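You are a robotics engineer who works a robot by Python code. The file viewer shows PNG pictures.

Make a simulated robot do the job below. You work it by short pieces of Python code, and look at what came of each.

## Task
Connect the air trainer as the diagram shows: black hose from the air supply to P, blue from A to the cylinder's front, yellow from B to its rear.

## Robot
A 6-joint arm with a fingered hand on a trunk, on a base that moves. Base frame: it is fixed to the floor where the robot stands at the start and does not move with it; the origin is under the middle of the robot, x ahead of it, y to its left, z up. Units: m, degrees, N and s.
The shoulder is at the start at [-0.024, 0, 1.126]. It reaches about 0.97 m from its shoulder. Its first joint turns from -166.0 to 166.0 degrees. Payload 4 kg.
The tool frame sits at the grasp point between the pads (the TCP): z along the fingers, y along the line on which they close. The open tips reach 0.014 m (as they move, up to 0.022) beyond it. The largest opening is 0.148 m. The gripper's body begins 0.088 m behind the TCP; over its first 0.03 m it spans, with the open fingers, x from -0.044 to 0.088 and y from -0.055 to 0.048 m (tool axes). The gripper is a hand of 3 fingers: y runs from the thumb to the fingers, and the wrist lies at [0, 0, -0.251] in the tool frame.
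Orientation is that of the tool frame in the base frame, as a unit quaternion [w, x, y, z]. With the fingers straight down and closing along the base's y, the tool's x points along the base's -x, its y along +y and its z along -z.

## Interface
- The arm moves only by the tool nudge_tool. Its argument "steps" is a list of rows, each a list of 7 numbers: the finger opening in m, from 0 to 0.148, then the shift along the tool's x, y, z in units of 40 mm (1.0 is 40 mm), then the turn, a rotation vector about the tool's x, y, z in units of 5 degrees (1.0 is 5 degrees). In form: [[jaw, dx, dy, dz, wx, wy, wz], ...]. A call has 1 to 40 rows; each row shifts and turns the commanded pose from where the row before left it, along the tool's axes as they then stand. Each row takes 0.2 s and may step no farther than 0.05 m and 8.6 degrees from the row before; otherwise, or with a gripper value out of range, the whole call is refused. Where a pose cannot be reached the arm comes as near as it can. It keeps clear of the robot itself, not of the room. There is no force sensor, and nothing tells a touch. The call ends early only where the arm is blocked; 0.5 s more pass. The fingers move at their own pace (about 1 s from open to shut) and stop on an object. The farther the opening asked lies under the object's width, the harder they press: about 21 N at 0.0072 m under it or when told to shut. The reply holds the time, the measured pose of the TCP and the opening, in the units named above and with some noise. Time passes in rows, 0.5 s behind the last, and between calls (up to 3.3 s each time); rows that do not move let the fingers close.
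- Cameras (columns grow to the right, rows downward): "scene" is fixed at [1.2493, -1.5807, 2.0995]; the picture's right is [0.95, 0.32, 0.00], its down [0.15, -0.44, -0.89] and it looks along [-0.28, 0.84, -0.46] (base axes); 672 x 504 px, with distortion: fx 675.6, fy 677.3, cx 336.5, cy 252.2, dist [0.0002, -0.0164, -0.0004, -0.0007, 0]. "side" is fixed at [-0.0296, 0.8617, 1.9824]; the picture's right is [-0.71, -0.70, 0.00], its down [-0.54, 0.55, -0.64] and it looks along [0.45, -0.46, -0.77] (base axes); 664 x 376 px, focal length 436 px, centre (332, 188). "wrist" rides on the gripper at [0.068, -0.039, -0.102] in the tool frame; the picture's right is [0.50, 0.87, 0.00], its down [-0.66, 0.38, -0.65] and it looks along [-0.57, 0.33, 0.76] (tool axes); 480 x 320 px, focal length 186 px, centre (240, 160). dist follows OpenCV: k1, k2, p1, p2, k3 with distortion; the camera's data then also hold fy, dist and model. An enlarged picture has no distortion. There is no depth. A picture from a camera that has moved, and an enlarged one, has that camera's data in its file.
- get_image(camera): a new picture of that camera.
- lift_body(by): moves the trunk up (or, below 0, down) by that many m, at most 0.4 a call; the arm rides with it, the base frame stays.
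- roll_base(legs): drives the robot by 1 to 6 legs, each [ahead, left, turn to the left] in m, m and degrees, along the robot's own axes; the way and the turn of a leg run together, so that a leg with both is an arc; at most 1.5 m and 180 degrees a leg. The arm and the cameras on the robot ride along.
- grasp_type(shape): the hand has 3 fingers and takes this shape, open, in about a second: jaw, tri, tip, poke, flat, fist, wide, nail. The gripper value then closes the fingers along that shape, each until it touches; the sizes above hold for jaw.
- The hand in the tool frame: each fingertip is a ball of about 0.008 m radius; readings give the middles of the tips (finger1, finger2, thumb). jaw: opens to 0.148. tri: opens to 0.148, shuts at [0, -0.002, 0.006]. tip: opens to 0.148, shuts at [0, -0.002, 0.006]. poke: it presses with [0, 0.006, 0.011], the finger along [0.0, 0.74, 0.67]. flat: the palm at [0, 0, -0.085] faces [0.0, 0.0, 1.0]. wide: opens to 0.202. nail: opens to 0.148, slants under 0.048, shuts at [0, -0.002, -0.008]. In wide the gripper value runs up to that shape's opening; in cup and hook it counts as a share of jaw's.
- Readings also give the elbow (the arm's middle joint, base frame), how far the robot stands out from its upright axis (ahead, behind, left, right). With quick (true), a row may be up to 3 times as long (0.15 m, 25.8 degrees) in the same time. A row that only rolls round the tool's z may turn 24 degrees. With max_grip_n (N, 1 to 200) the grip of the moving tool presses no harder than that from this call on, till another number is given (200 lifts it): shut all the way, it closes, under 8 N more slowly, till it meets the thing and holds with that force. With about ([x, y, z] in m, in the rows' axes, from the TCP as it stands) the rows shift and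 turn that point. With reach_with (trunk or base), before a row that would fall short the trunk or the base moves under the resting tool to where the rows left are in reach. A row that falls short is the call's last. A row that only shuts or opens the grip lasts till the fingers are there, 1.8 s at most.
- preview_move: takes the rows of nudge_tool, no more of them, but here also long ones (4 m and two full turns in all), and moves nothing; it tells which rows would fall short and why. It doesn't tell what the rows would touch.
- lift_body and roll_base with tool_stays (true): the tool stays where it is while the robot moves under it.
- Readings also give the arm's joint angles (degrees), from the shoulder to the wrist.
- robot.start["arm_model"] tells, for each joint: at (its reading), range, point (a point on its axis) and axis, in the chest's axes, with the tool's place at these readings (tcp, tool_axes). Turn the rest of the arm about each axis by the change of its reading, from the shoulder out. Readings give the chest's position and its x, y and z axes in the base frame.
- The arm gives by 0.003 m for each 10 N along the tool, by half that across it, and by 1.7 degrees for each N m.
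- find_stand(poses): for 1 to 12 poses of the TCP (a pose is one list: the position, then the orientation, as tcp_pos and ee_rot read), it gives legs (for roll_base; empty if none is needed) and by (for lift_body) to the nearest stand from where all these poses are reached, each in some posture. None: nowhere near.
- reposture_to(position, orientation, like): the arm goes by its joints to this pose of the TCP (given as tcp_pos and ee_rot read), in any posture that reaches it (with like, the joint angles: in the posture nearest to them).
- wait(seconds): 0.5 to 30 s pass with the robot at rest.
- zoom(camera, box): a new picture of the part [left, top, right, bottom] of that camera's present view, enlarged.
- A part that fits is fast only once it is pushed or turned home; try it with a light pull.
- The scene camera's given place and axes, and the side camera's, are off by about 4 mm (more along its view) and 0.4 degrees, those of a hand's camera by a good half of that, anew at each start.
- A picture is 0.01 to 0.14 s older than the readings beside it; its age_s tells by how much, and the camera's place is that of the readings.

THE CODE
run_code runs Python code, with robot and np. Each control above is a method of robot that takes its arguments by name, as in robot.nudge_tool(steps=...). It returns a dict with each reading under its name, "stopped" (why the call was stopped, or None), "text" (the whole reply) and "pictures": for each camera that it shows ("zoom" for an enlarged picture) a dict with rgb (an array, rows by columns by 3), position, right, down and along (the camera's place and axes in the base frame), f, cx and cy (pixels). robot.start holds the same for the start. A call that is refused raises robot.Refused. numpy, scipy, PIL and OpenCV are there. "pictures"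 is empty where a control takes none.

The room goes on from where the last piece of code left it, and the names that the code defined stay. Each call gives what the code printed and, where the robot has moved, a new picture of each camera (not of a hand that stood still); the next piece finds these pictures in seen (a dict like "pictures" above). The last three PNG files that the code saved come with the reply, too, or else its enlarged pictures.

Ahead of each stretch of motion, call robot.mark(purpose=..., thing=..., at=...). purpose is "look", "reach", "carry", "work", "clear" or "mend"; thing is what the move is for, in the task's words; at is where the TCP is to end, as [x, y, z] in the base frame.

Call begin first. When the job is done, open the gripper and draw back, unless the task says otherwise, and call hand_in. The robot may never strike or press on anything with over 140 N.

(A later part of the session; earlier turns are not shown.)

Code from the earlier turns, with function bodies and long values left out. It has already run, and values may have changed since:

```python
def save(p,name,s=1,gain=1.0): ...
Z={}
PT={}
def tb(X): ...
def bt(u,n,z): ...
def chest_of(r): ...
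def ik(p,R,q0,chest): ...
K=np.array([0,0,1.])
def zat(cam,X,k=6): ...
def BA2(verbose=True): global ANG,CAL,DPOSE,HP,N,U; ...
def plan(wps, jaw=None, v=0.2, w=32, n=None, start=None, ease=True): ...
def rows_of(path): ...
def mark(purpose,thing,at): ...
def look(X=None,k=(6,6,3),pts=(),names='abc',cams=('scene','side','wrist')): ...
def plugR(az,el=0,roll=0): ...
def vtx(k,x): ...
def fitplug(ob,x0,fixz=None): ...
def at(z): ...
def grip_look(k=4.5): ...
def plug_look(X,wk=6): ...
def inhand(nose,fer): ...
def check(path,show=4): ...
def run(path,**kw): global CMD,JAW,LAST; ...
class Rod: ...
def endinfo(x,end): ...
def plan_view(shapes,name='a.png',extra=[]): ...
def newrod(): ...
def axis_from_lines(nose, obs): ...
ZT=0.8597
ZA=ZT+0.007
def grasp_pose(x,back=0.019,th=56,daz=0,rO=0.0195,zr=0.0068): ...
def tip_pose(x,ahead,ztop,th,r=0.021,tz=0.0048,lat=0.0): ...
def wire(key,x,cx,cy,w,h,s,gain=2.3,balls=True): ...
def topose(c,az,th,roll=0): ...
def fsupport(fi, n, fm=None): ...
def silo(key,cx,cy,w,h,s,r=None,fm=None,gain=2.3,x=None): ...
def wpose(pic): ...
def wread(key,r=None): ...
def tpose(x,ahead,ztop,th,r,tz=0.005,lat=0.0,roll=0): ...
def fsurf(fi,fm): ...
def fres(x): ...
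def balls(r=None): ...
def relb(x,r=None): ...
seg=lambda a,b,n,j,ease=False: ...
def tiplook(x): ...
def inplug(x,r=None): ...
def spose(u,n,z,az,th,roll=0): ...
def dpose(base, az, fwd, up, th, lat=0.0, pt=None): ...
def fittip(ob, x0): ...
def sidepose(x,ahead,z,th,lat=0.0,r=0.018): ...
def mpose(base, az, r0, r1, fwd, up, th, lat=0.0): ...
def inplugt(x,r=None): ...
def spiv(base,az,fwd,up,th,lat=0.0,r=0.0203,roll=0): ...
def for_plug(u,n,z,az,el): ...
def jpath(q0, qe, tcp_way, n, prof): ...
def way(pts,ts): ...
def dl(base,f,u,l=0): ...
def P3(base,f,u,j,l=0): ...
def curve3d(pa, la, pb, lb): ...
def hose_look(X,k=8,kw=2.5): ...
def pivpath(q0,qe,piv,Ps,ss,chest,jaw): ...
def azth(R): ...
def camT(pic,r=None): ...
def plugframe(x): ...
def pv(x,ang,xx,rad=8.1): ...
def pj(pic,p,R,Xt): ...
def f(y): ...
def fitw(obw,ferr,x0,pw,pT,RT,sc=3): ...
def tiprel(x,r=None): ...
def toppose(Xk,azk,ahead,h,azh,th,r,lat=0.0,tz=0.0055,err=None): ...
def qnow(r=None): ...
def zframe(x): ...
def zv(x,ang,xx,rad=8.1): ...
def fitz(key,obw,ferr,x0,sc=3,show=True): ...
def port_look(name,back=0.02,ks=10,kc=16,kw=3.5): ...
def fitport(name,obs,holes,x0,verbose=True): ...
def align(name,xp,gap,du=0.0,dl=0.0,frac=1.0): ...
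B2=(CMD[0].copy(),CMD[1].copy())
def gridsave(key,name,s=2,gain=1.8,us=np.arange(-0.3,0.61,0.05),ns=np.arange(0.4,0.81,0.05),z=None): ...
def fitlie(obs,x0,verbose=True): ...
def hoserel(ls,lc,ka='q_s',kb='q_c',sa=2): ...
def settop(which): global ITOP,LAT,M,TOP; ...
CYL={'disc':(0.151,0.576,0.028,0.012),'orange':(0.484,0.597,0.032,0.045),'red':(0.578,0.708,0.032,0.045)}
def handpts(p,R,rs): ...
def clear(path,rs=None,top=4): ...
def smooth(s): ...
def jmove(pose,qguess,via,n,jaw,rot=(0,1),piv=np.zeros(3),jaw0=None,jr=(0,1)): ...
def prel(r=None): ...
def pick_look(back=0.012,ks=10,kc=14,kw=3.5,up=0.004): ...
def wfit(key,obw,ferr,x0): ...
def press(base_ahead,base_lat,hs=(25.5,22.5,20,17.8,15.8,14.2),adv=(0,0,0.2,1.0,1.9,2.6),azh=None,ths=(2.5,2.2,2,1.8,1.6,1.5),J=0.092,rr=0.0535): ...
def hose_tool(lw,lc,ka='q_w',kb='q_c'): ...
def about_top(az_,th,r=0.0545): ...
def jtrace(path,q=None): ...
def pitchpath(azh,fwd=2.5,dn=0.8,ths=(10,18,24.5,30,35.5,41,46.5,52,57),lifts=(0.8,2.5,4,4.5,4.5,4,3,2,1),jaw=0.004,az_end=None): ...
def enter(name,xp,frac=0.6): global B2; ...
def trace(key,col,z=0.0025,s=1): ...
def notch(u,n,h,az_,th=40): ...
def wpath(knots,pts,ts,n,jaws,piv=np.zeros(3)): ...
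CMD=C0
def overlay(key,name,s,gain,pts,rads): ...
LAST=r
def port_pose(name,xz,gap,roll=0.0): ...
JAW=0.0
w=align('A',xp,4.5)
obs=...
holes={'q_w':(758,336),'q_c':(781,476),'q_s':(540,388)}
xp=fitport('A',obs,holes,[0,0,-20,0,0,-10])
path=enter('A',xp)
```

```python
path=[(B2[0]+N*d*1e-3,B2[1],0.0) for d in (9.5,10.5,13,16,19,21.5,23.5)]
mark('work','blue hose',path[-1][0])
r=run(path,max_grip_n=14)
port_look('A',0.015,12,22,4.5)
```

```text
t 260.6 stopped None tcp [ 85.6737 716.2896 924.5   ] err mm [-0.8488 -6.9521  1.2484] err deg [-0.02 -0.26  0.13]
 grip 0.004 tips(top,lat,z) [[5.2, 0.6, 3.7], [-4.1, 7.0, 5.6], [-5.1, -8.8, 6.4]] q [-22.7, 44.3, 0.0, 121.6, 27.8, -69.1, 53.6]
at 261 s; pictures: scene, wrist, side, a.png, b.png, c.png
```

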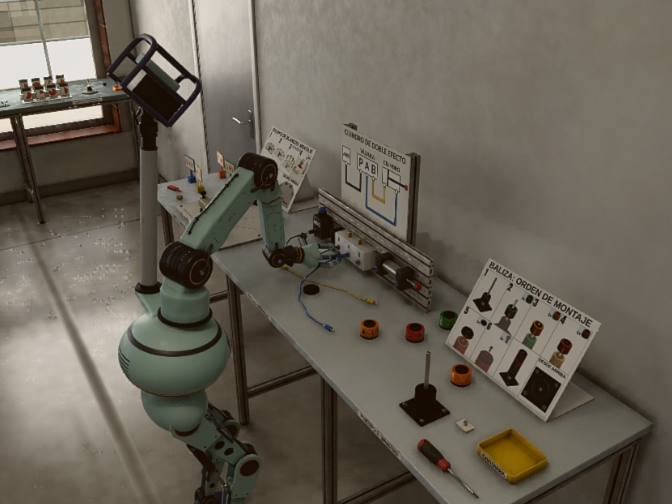

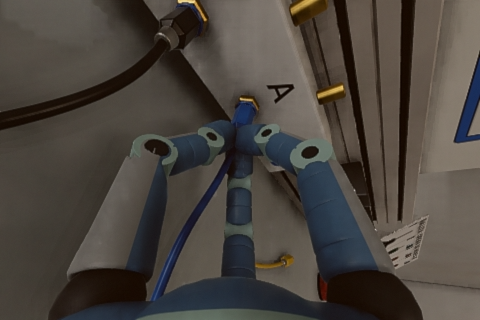

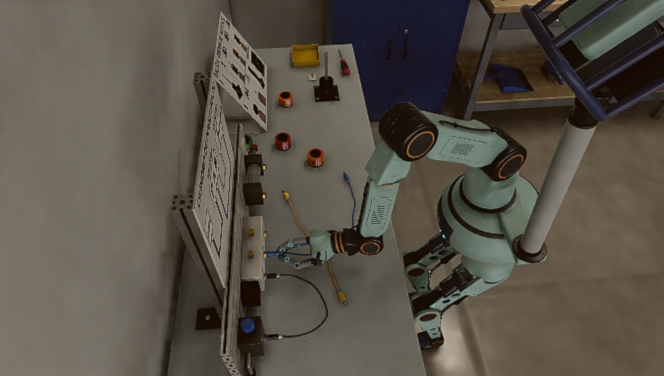

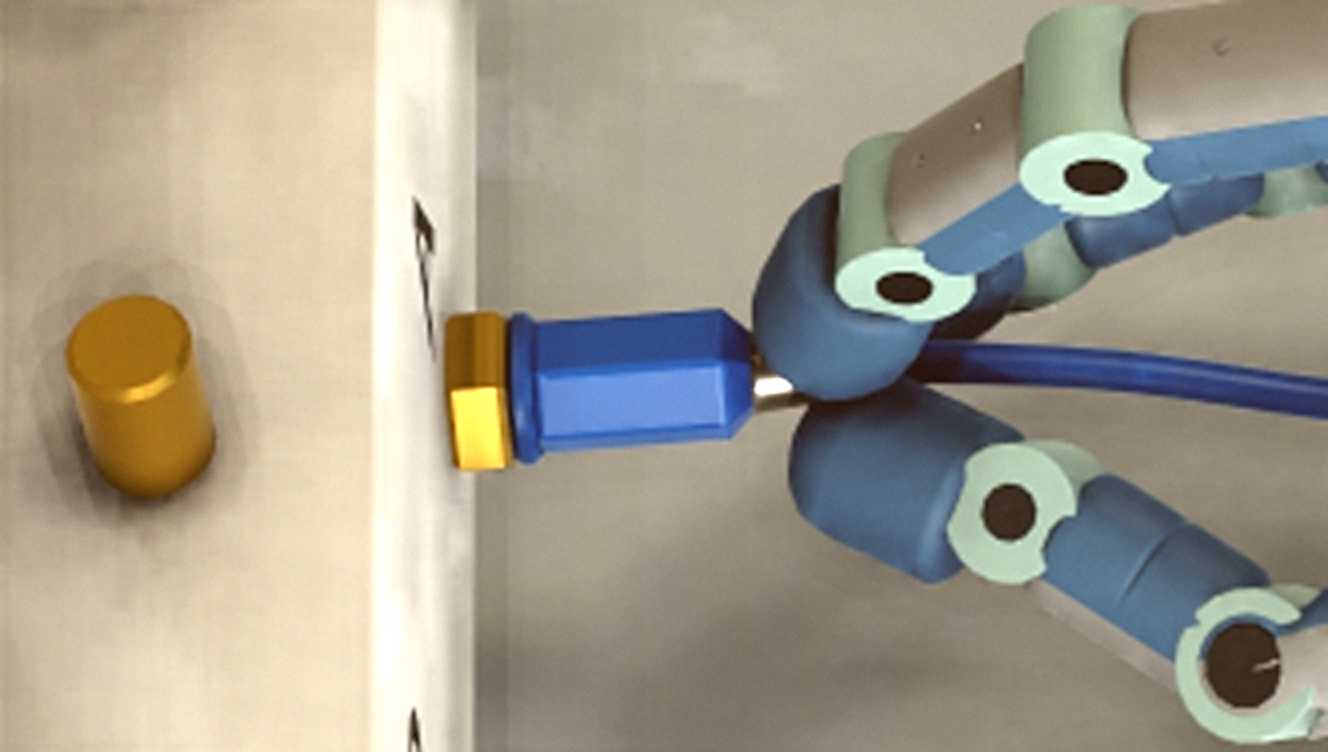

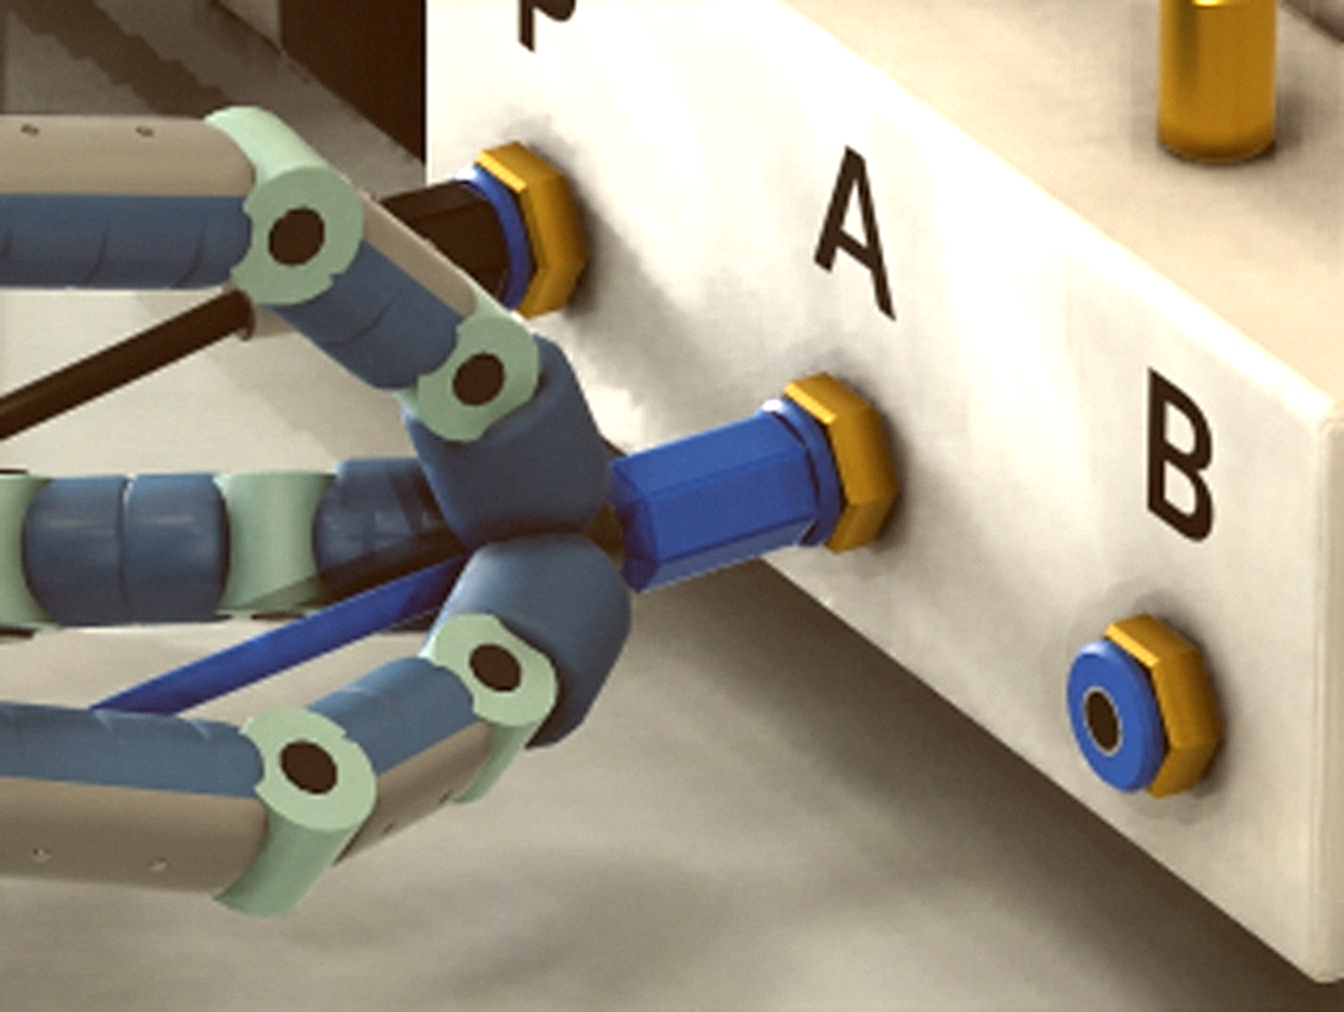

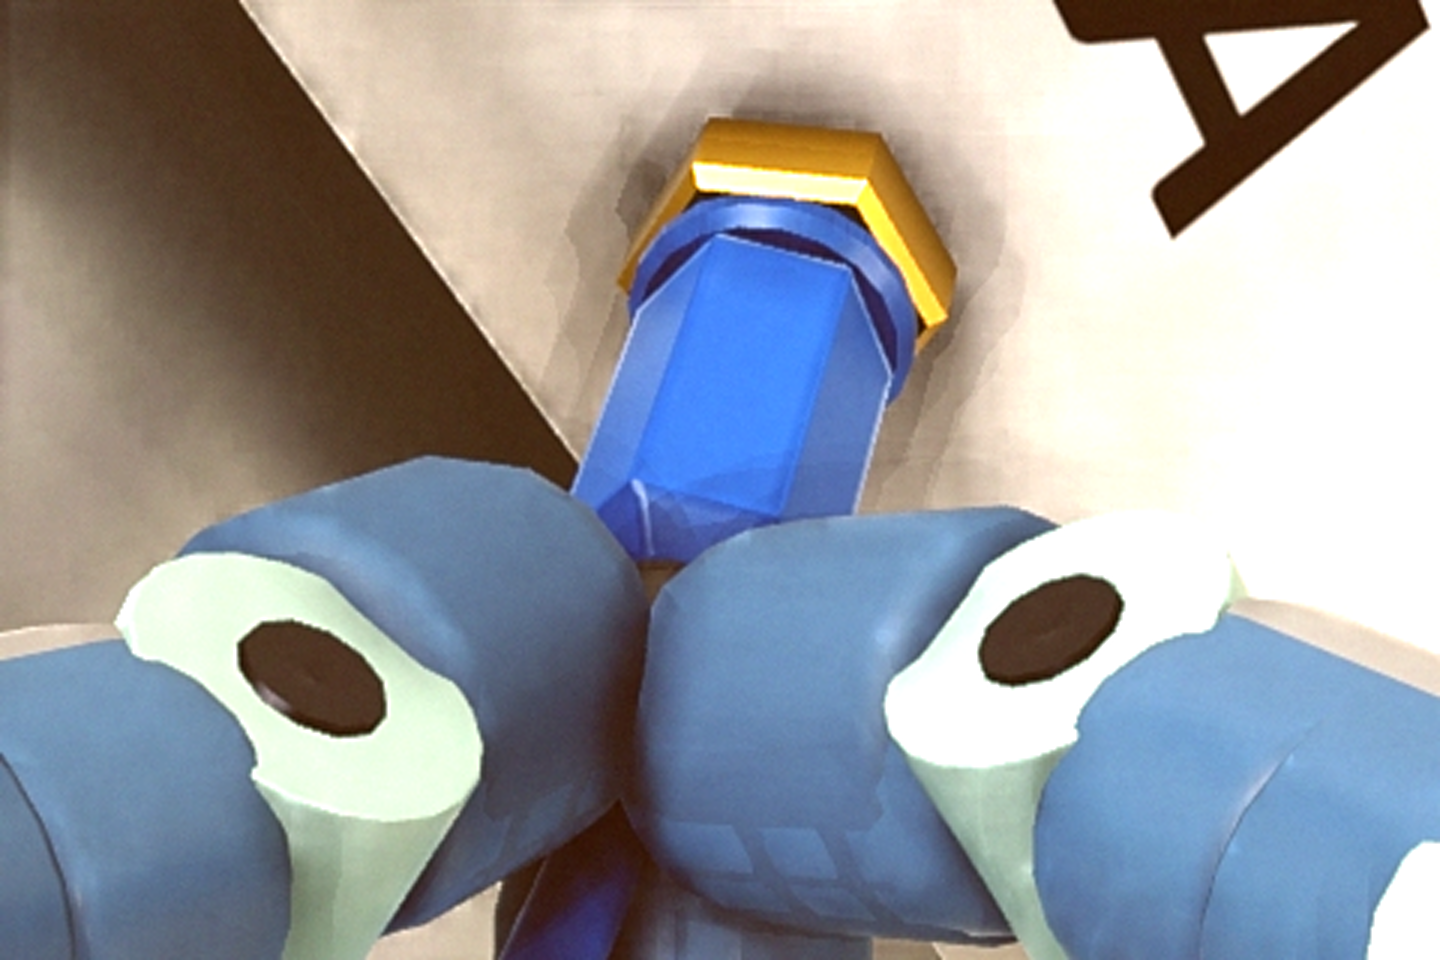

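```python
path=[(B2[0]+N*d*1e-3,B2[1],0.0) for d in (20,16.5,14.2,13.0)]
mark('work','blue hose',path[-1][0])
r=run(path)
port_look('A',0.015,12,22,4.5)
Z['o_s']=zat('side',bt(0.28,0.58,ZT),3); Z['o_c']=zat('scene',bt(0.25,0.58,ZT),4.5)
save(Z['o_c'],'b.png',2,1.8); gridsave('o_s','c.png')
```

```text
t 262.4 stopped None tcp [ 85.6221 714.1642 923.4   ] err mm [-0.9004  1.4225  0.1484] err deg [ 0.1  -0.42  0.11]
 grip 0.0025 tips(top,lat,z) [[5.2, 0.6, 3.7], [-3.1, 8.0, 5.9], [-5.1, -8.8, 6.4]] q [-23.0, 44.2, 0.0, 122.4, 28.0, -70.0, 54.0]
at 262 s; pictures: scene, wrist, side, a.png, b.png, c.png
```

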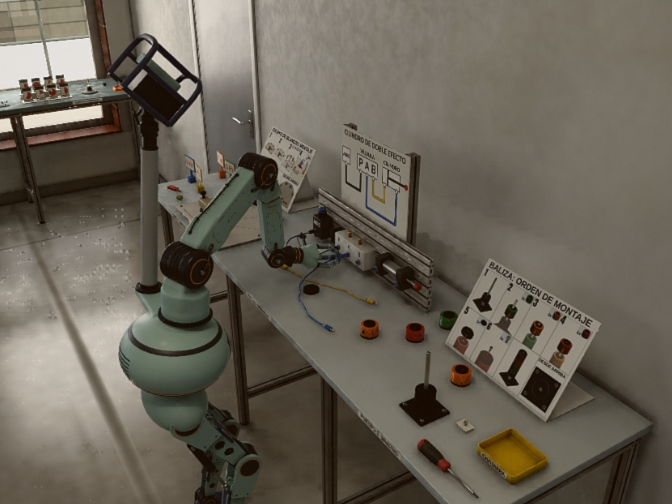

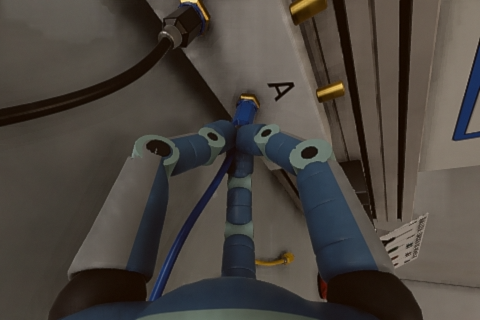

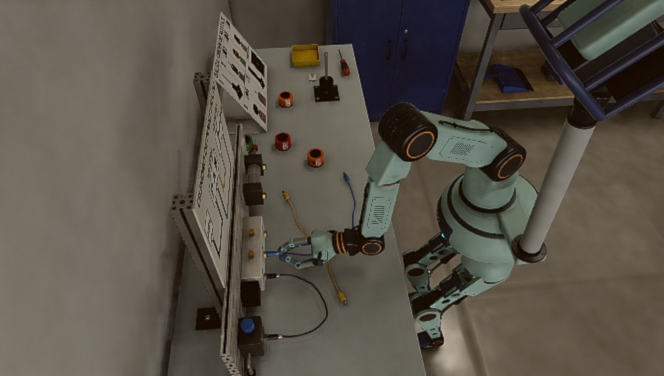

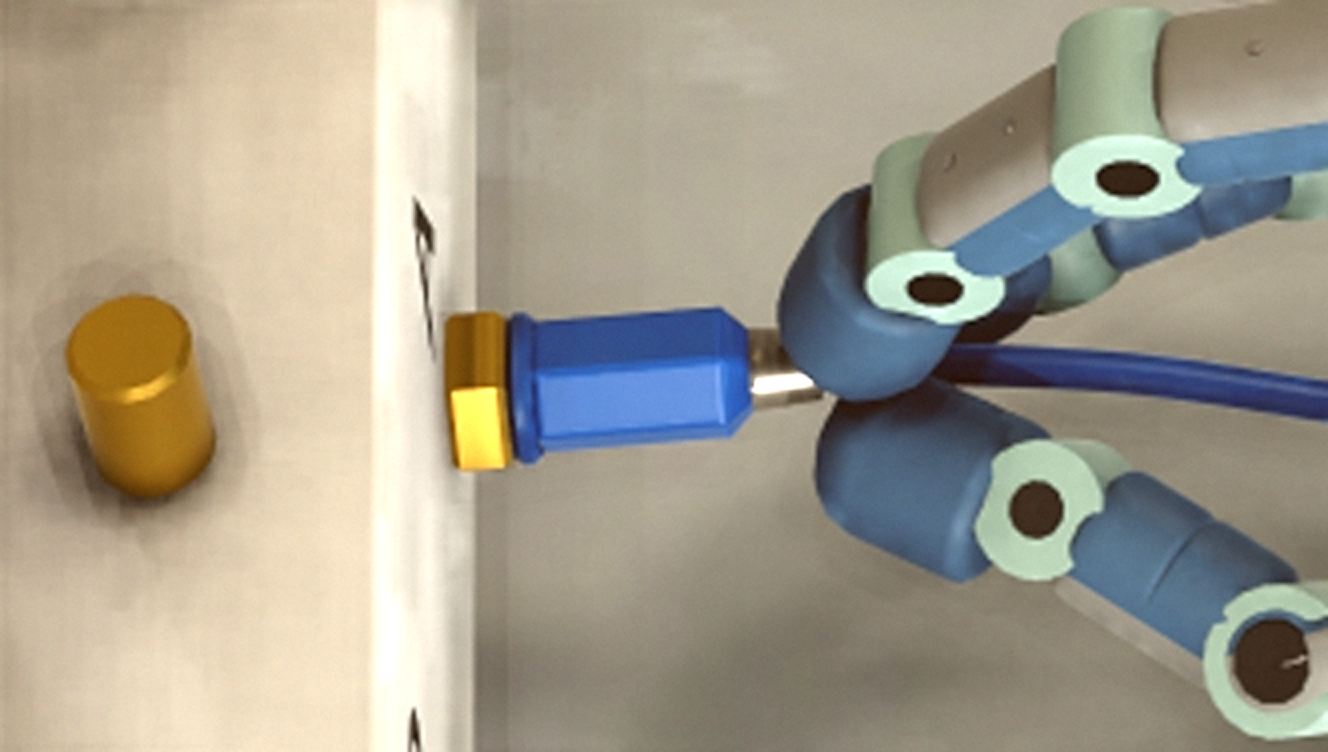

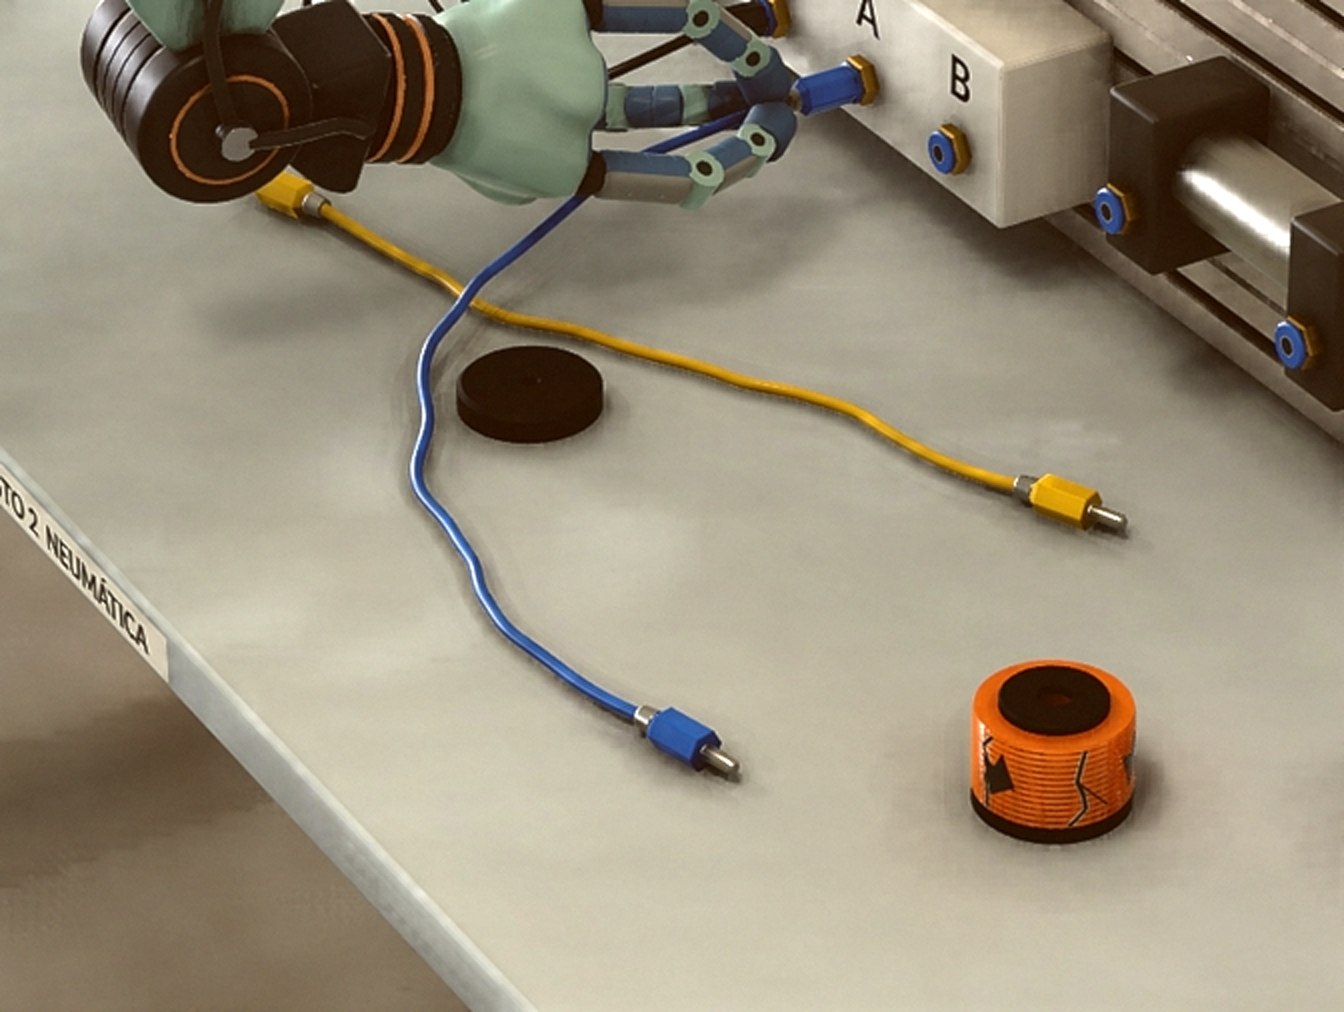

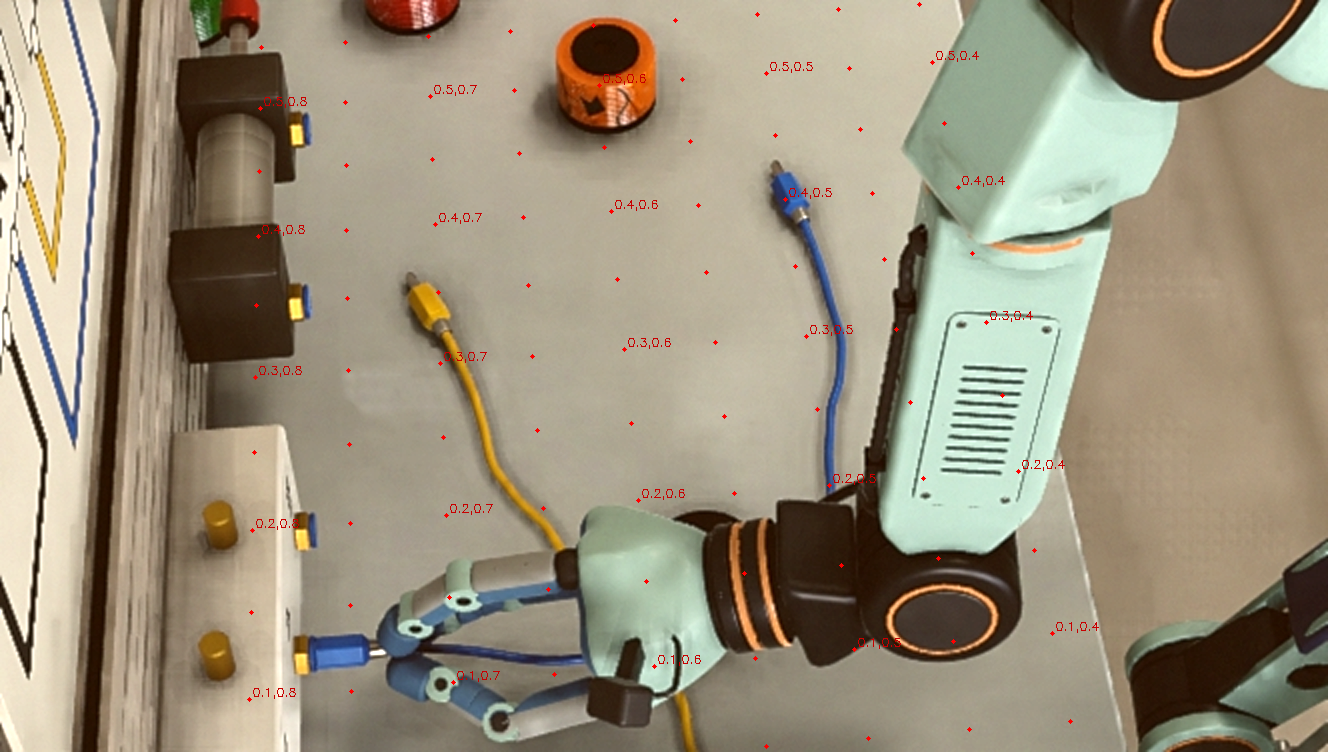

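```python
path=[(B2[0]+N*d*1e-3,B2[1],0.0) for d in (11.8,10.8)]
mark('work','blue hose',path[-1][0])
r=run(path)
Z['p_s']=zat('side',PT['A']-N*0.015,12); save(Z['p_s'],'c.png',2,2.0)
X=bt(0.37,0.495,ZA)
Z['q_s']=zat('side',X,9); Z['q_c']=zat('scene',X,14)
save(Z['q_s'],'a.png',2,2.0); save(Z['q_c'],'b.png',2,2.0)
```

```text
t 263.2 stopped None tcp [ 87.3886 710.9502 923.9   ] err mm [0.8661 0.4085 0.6484] err deg [ 0.26 -0.3   0.09]
 grip 0.0013 tips(top,lat,z) [[5.2, 0.6, 3.7], [-3.9, 7.1, 6.0], [-5.1, -8.8, 6.4]] q [-23.0, 44.3, 0.0, 122.6, 27.9, -70.5, 54.2]
at 263 s; pictures: scene, wrist, side, c.png, a.png, b.png
```

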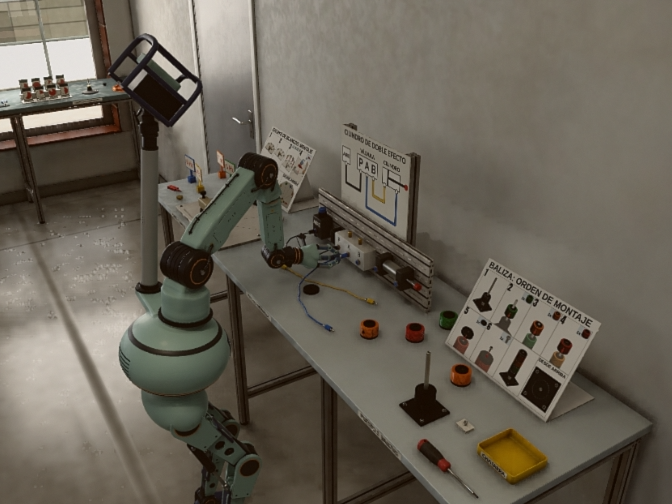

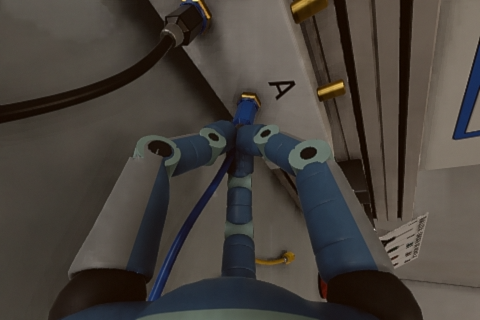

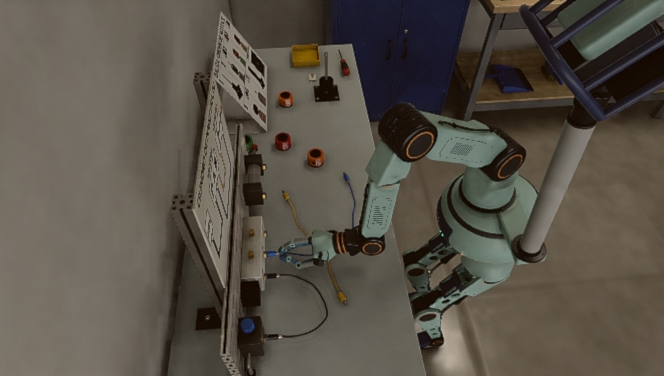

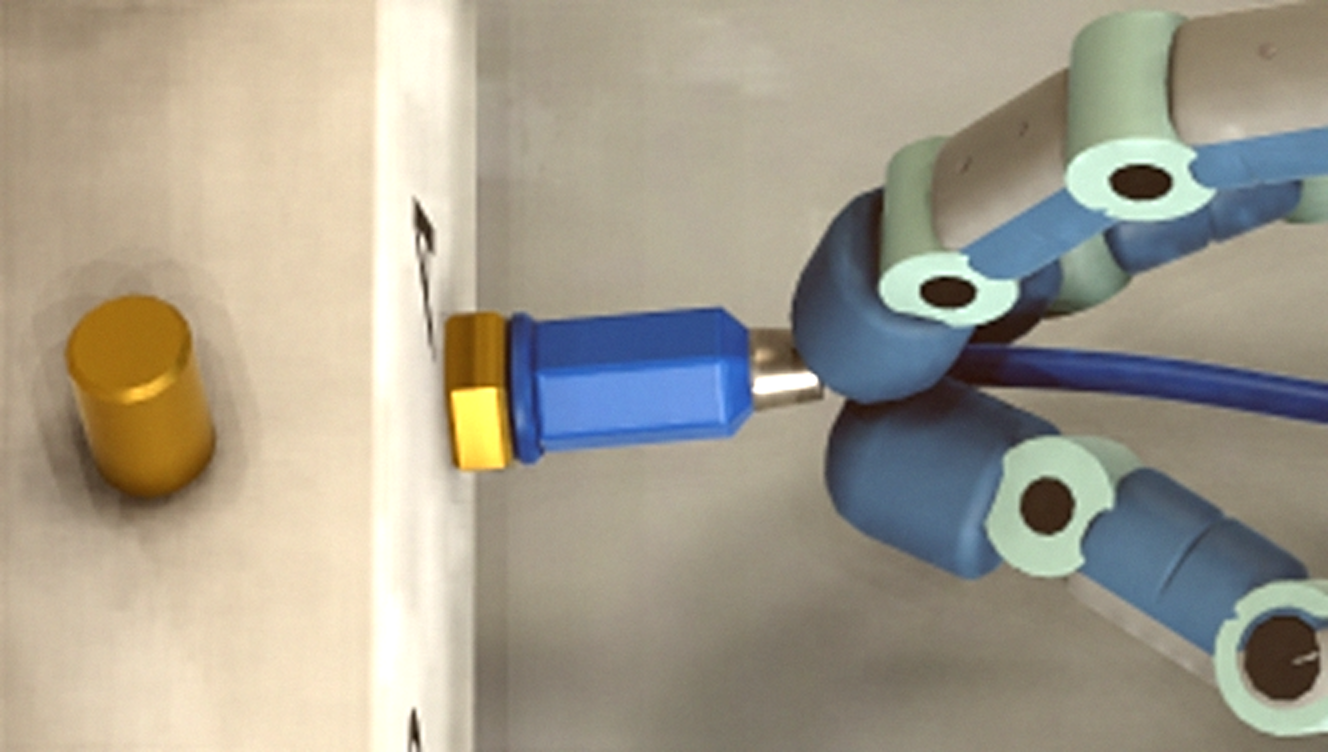

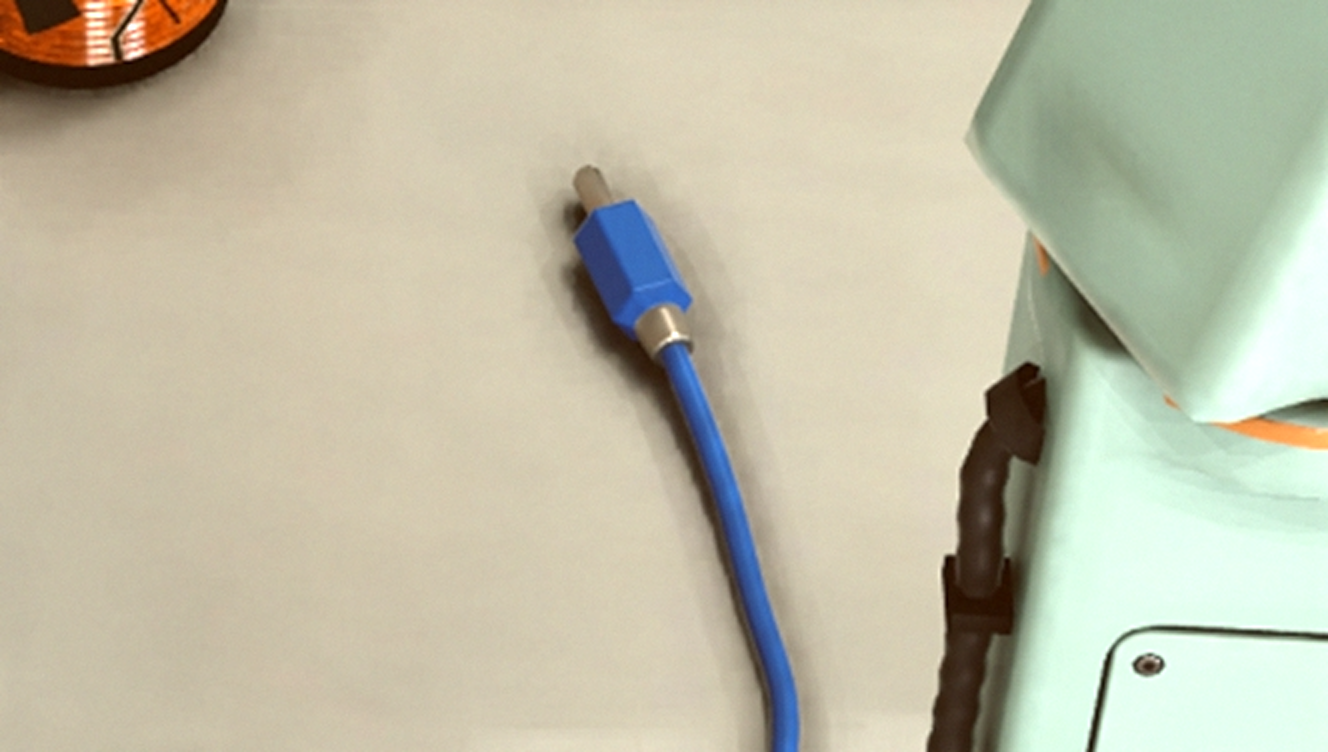

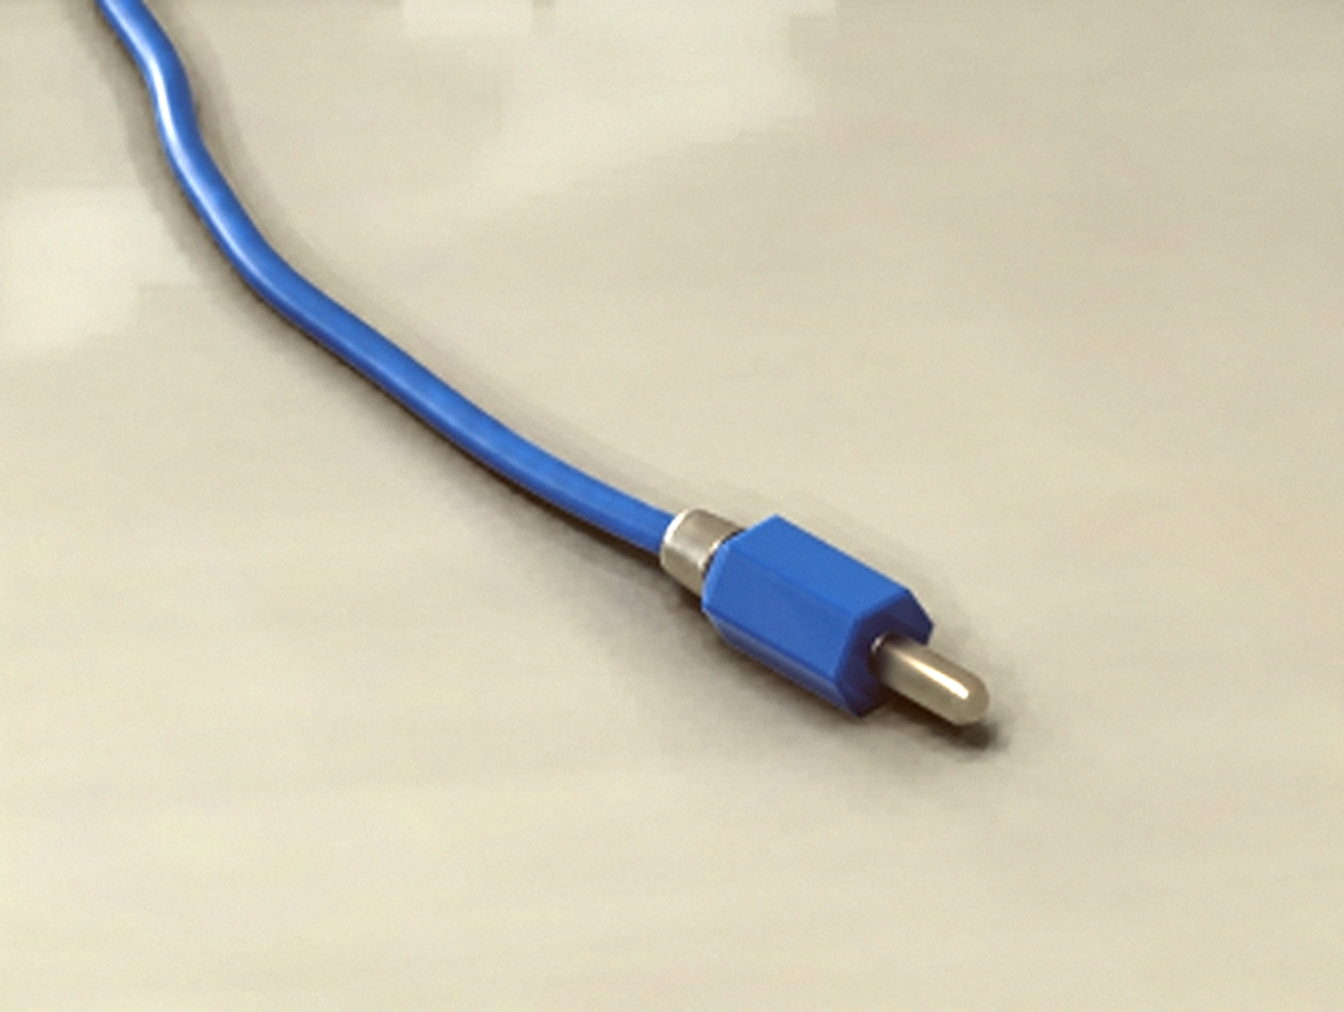

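```python
x=fitlie({'q_s':[(15,587,177),(-33,674,346)],'q_c':[(15,974,703),(0,884,656),(-33,677,541)]},[0.41,0.50,15])
Xk=bt(x[0],x[1],ZA); azk=x[2]
hoserel([(690,390),(712,450),(738,530),(760,610),(783,690)],[(665,535),(560,485),(460,425),(370,358),(280,290),(215,200),(175,110)])
settop('th'); ch=chest_of(LAST)
hov=toppose(Xk,azk,7,30,azk,2.5,0.0535,err=np.zeros(3))
qh=ik(*hov,np.array([15,20,0,120,0,30,-100.]),ch)[0]; print('hover',np.round(qh,1))
C0=CMD
pp=press(7.0,0.0); clear(pp,top=4)
CMD=pp[-1][:2]; pq=pitchpath(azk); clear(pq,top=4); CMD=C0
Q=jtrace(pq,ik(pp[-1][0],pp[-1][1],qh,ch)[0]); print(np.round(Q))
xe=np.array([9.5,0,44.5,17,0,0.])
for roll in (0,10,-10,20,-20):
    tg=port_pose('FRONT',xe,18,roll); print(roll,np.round(ik(*tg,np.array([15,40,0,120,-25,-70,-170.]),ch)[0],1),np.round(ik(*port_pose('REAR',xe,18,roll),np.array([5,40,0,120,-5,-70,-170.]),ch)[0],1))
```

```text
plug [ 0.4087  0.5006 14.806  -0.425 ] rms 2.74
0.01 [-42.4   0.7   5.5]
0.08 [-56.2   1.7   3.8]
0.06 [-75.    4.    2.7]
0.05 [-93.6   7.1   2.1]
0.02 [-112.9   10.5    2.8]
hover [  18.9   20.9    0.   126.1    1.    24.4 -125. ]
clear mm: [('table', 3, 5, 'fing'), ('orange', 64, 5, 'fing'), ('disc', 134, 2, 'fing'), ('red', 209, 5, 'fing')]
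clear mm: [('table', 3, 10, 'fing'), ('orange', 79, 1, 'fing'), ('disc', 103, 10, 'body'), ('y1h', 218, 10, 'body')]
end q [-11.4  38.    0.  135.2 -94.4  58.5   0.6] max step [ 4.8  3.5  0.   3.9 32.4  6.3 36. ]
[[  20.   23.    0.  125.    3.   23. -128.]
 [  20.   24.    0.  125.    3.   23. -128.]
 [  20.   24.    0.  125.    3.   23. -128.]
 [  15.   22.    0.  129.  -22.   18.  -99.]
 [  10.   22.    0.  132.  -55.   18.  -63.]
 [   6.   22.    0.  134.  -74.   23.  -41.]
 [   3.   23.    0.  135.  -84.   28.  -28.]
 [  -0.   25.    0.  136.  -89.   34.  -19.]
 [  -4.   28.    0.  137.  -93.   40.  -12.]
 [  -7.   31.    0.  136.  -94.   47.   -7.]
 [  -9.   35.    0.  136.  -95.   53.   -3.]
 [ -11.   38.    0.  135.  -94.   59.    1.]]
0 [  26.5   38.1    0.   127.9  -28.9  -68.1 -173.2] [   8.4   36.1    0.   134.7   -9.3  -71.5 -178.6]
10 [  28.3   38.6    0.   126.6  -34.   -68.4 -161.7] [  10.6   36.4    0.   134.2  -14.7  -71.8 -167.6]
-10 [  24.7   37.9    0.   128.9  -23.7  -68.7 -184.8] [   6.2   36.2    0.   135.    -3.9  -72.  -189.5]
20 [  29.9   39.6    0.   125.2  -38.6  -69.5 -150.5] [  12.7   37.1    0.   133.6  -19.7  -72.8 -156.9]
-20 [  22.9   38.2    0.   129.7  -18.5  -70.1 -196.2] [   4.    36.8    0.   135.     1.3  -73.4 -200.3]
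at 263 s; pictures: none, as the robot has not moved
```

```python
C0=CMD; J0=JAW
pn=CMD[0]+N*0.001; Rn=CMD[1]
rel=[(pn,Rn,0.025),(pn-N*0.001,Rn,0.05),(pn-N*0.006+K*0.004,Rn,0.055)]
CMD=rel[-1][:2]; JAW=0.055
ph=wpath([(27,-62,48),(16,-25,-28),(4,14,-106),qh[4:]],
         [bt(0.096,0.678,ZT+0.108),bt(0.22,0.585,ZT+0.130),bt(0.338,0.503,ZT+0.078),hov[0]],
         [0.18,0.48,0.78,1.0],21,[0.055,0.07,0.092,0.092])
CMD=C0; JAW=J0
CYL['bluA']=(0.086,0.735,0.010,0.068); CYL['bluA2']=(0.085,0.70,0.004,0.060); CYL['bluA3']=(0.083,0.67,0.004,0.050)
clear(ph[2:],top=6)
for p,R,j in rel+ph: print(np.round(tb(p)-[0,0,ZT],3),np.round(tb(p-R[:,2]*0.251)-[0,0,ZT],3))
print(robot.preview_move(steps=rows_of(rel+ph))['text'][:100])
```

```text
end q [  18.9   20.9    0.   126.1    1.    24.4 -125. ] max step [ 3.9  4.4  0.   2.7  2.2  7.2 14.9] row mm/deg [10.0, 15.0, 16.0, 13.0, 17.0, 23.0, 28.0, 30.0, 29.0, 26.0, 25.0, 28.0, 28.0, 27.0, 24.0, 19.0, 14.0, 15.0, 14.0, 11.0, 5.0] [1.0, 2.0, 3.0, 3.0, 7.0, 11.0, 14.0, 15.0, 15.0, 13.0, 13.0, 14.0, 15.0, 14.0, 13.0, 10.0, 7.0, 7.0, 6.0, 4.0, 2.0]
clear mm: [('table', 18, 18, 'fing'), ('bluA2', 22, 0, 'fing'), ('bluA3', 28, 0, 'fing'), ('blk2', 30, 0, 'fing'), ('blkP', 36, 0, 'fing'), ('bluA', 37, 0, 'fing')]
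[0.087 0.712 0.064] [0.069 0.471 0.132]
[0.087 0.711 0.064] [0.069 0.47  0.132]
[0.087 0.706 0.068] [0.069 0.465 0.136]
[0.087 0.702 0.076] [0.071 0.461 0.147]
[0.09  0.695 0.089] [0.075 0.456 0.165]
[0.093 0.685 0.102] [0.081 0.449 0.185]
[0.097 0.676 0.109] [0.088 0.443 0.201]
[0.108 0.664 0.115] [0.1   0.436 0.219]
[0.126 0.65  0.119] [0.118 0.429 0.238]
[0.148 0.634 0.124] [0.14  0.422 0.258]
[0.172 0.617 0.127] [0.162 0.416 0.277]
[0.197 0.601 0.129] [0.184 0.411 0.293]
[0.218 0.586 0.13 ] [0.203 0.408 0.306]
[0.239 0.572 0.128] [0.221 0.407 0.317]
[0.261 0.556 0.122] [0.24  0.409 0.324]
[0.283 0.54  0.113] [0.26  0.414 0.329]
[0.303 0.526 0.103] [0.28  0.423 0.33 ]
[0.321 0.514 0.092] [0.298 0.433 0.328]
[0.334 0.505 0.082] [0.313 0.443 0.324]
[0.343 0.5   0.072] [0.324 0.453 0.318]
[0.351 0.496 0.06 ] [0.334 0.464 0.308]
[0.357 0.492 0.048] [0.343 0.474 0.298]
[0.362 0.49  0.038] [0.35  0.482 0.289]
[0.364 0.489 0.033] [0.353 0.486 0.284]
every row is in reach
fingertips at the last pose, as now bent (base frame): [[0.588, 0.141, 0.889],
at 263 s; pictures: scene, wrist, side
```

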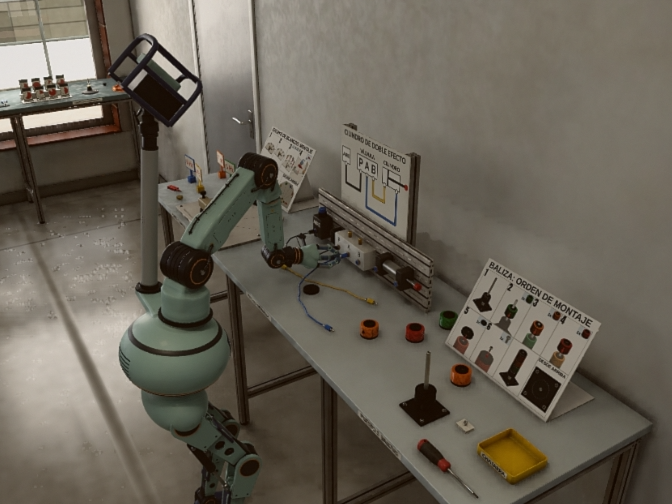

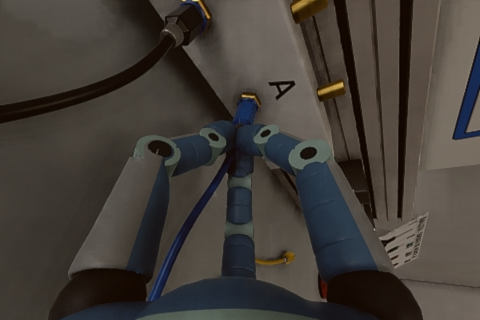

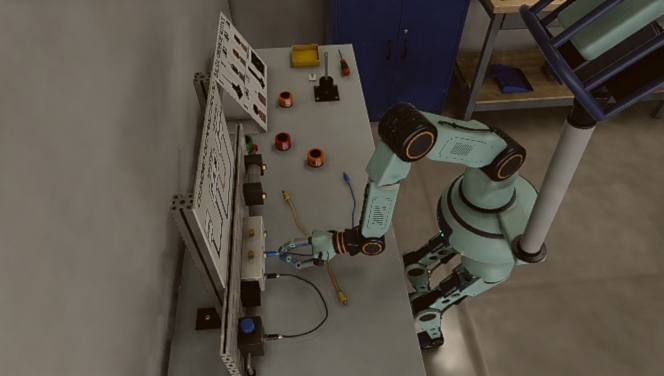

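```python
mark('clear','blue hose',rel[-1][0])
r=run(rel)
if not r['stopped'] and r['grip_width']>0.04:
    mark('reach','blue hose',ph[-1][0])
    r=run(ph,quick=True,max_grip_n=1.5)
    ch=chest_of(r); prel(); pick_look(0.012,7,12,3.5)
```

```text
t 264.4 stopped None tcp [ 86.3252 706.2898 926.8   ] err mm [-0.1973  0.7481 -0.4516] err deg [ 0.   -0.27  0.32]
 grip 0.0553 tips(top,lat,z) [[-18.1, 30.2, 5.9], [-18.4, -30.6, 6.0], [36.9, 0.3, 6.0]] q [-23.5, 43.5, 0.0, 124.0, 28.4, -70.8, 54.3]
t 268.9 stopped None tcp [362.1483 489.2518 892.6   ] err mm [-1.4213  0.6218 -0.2611] err deg [ 0.33 -0.18  0.09]
 grip 0.0912 tips(top,lat,z) [[-27.1, 46.3, 6.3], [-27.4, -45.6, 5.2], [53.9, 0.4, 6.2]] q [18.7, 20.8, 0.0, 126.2, 0.8, 24.1, -124.6]
tips rel plug (ahead,left,height): top [np.float64(6.2), np.float64(0.7), np.float64(29.3)] others [[np.float64(-74.6), np.float64(-45.3), np.float64(25.1)], [np.float64(-75.1), np.float64(46.6), np.float64(26.6)]]
at 269 s; pictures: scene, wrist, side, a.png, b.png, c.png
```

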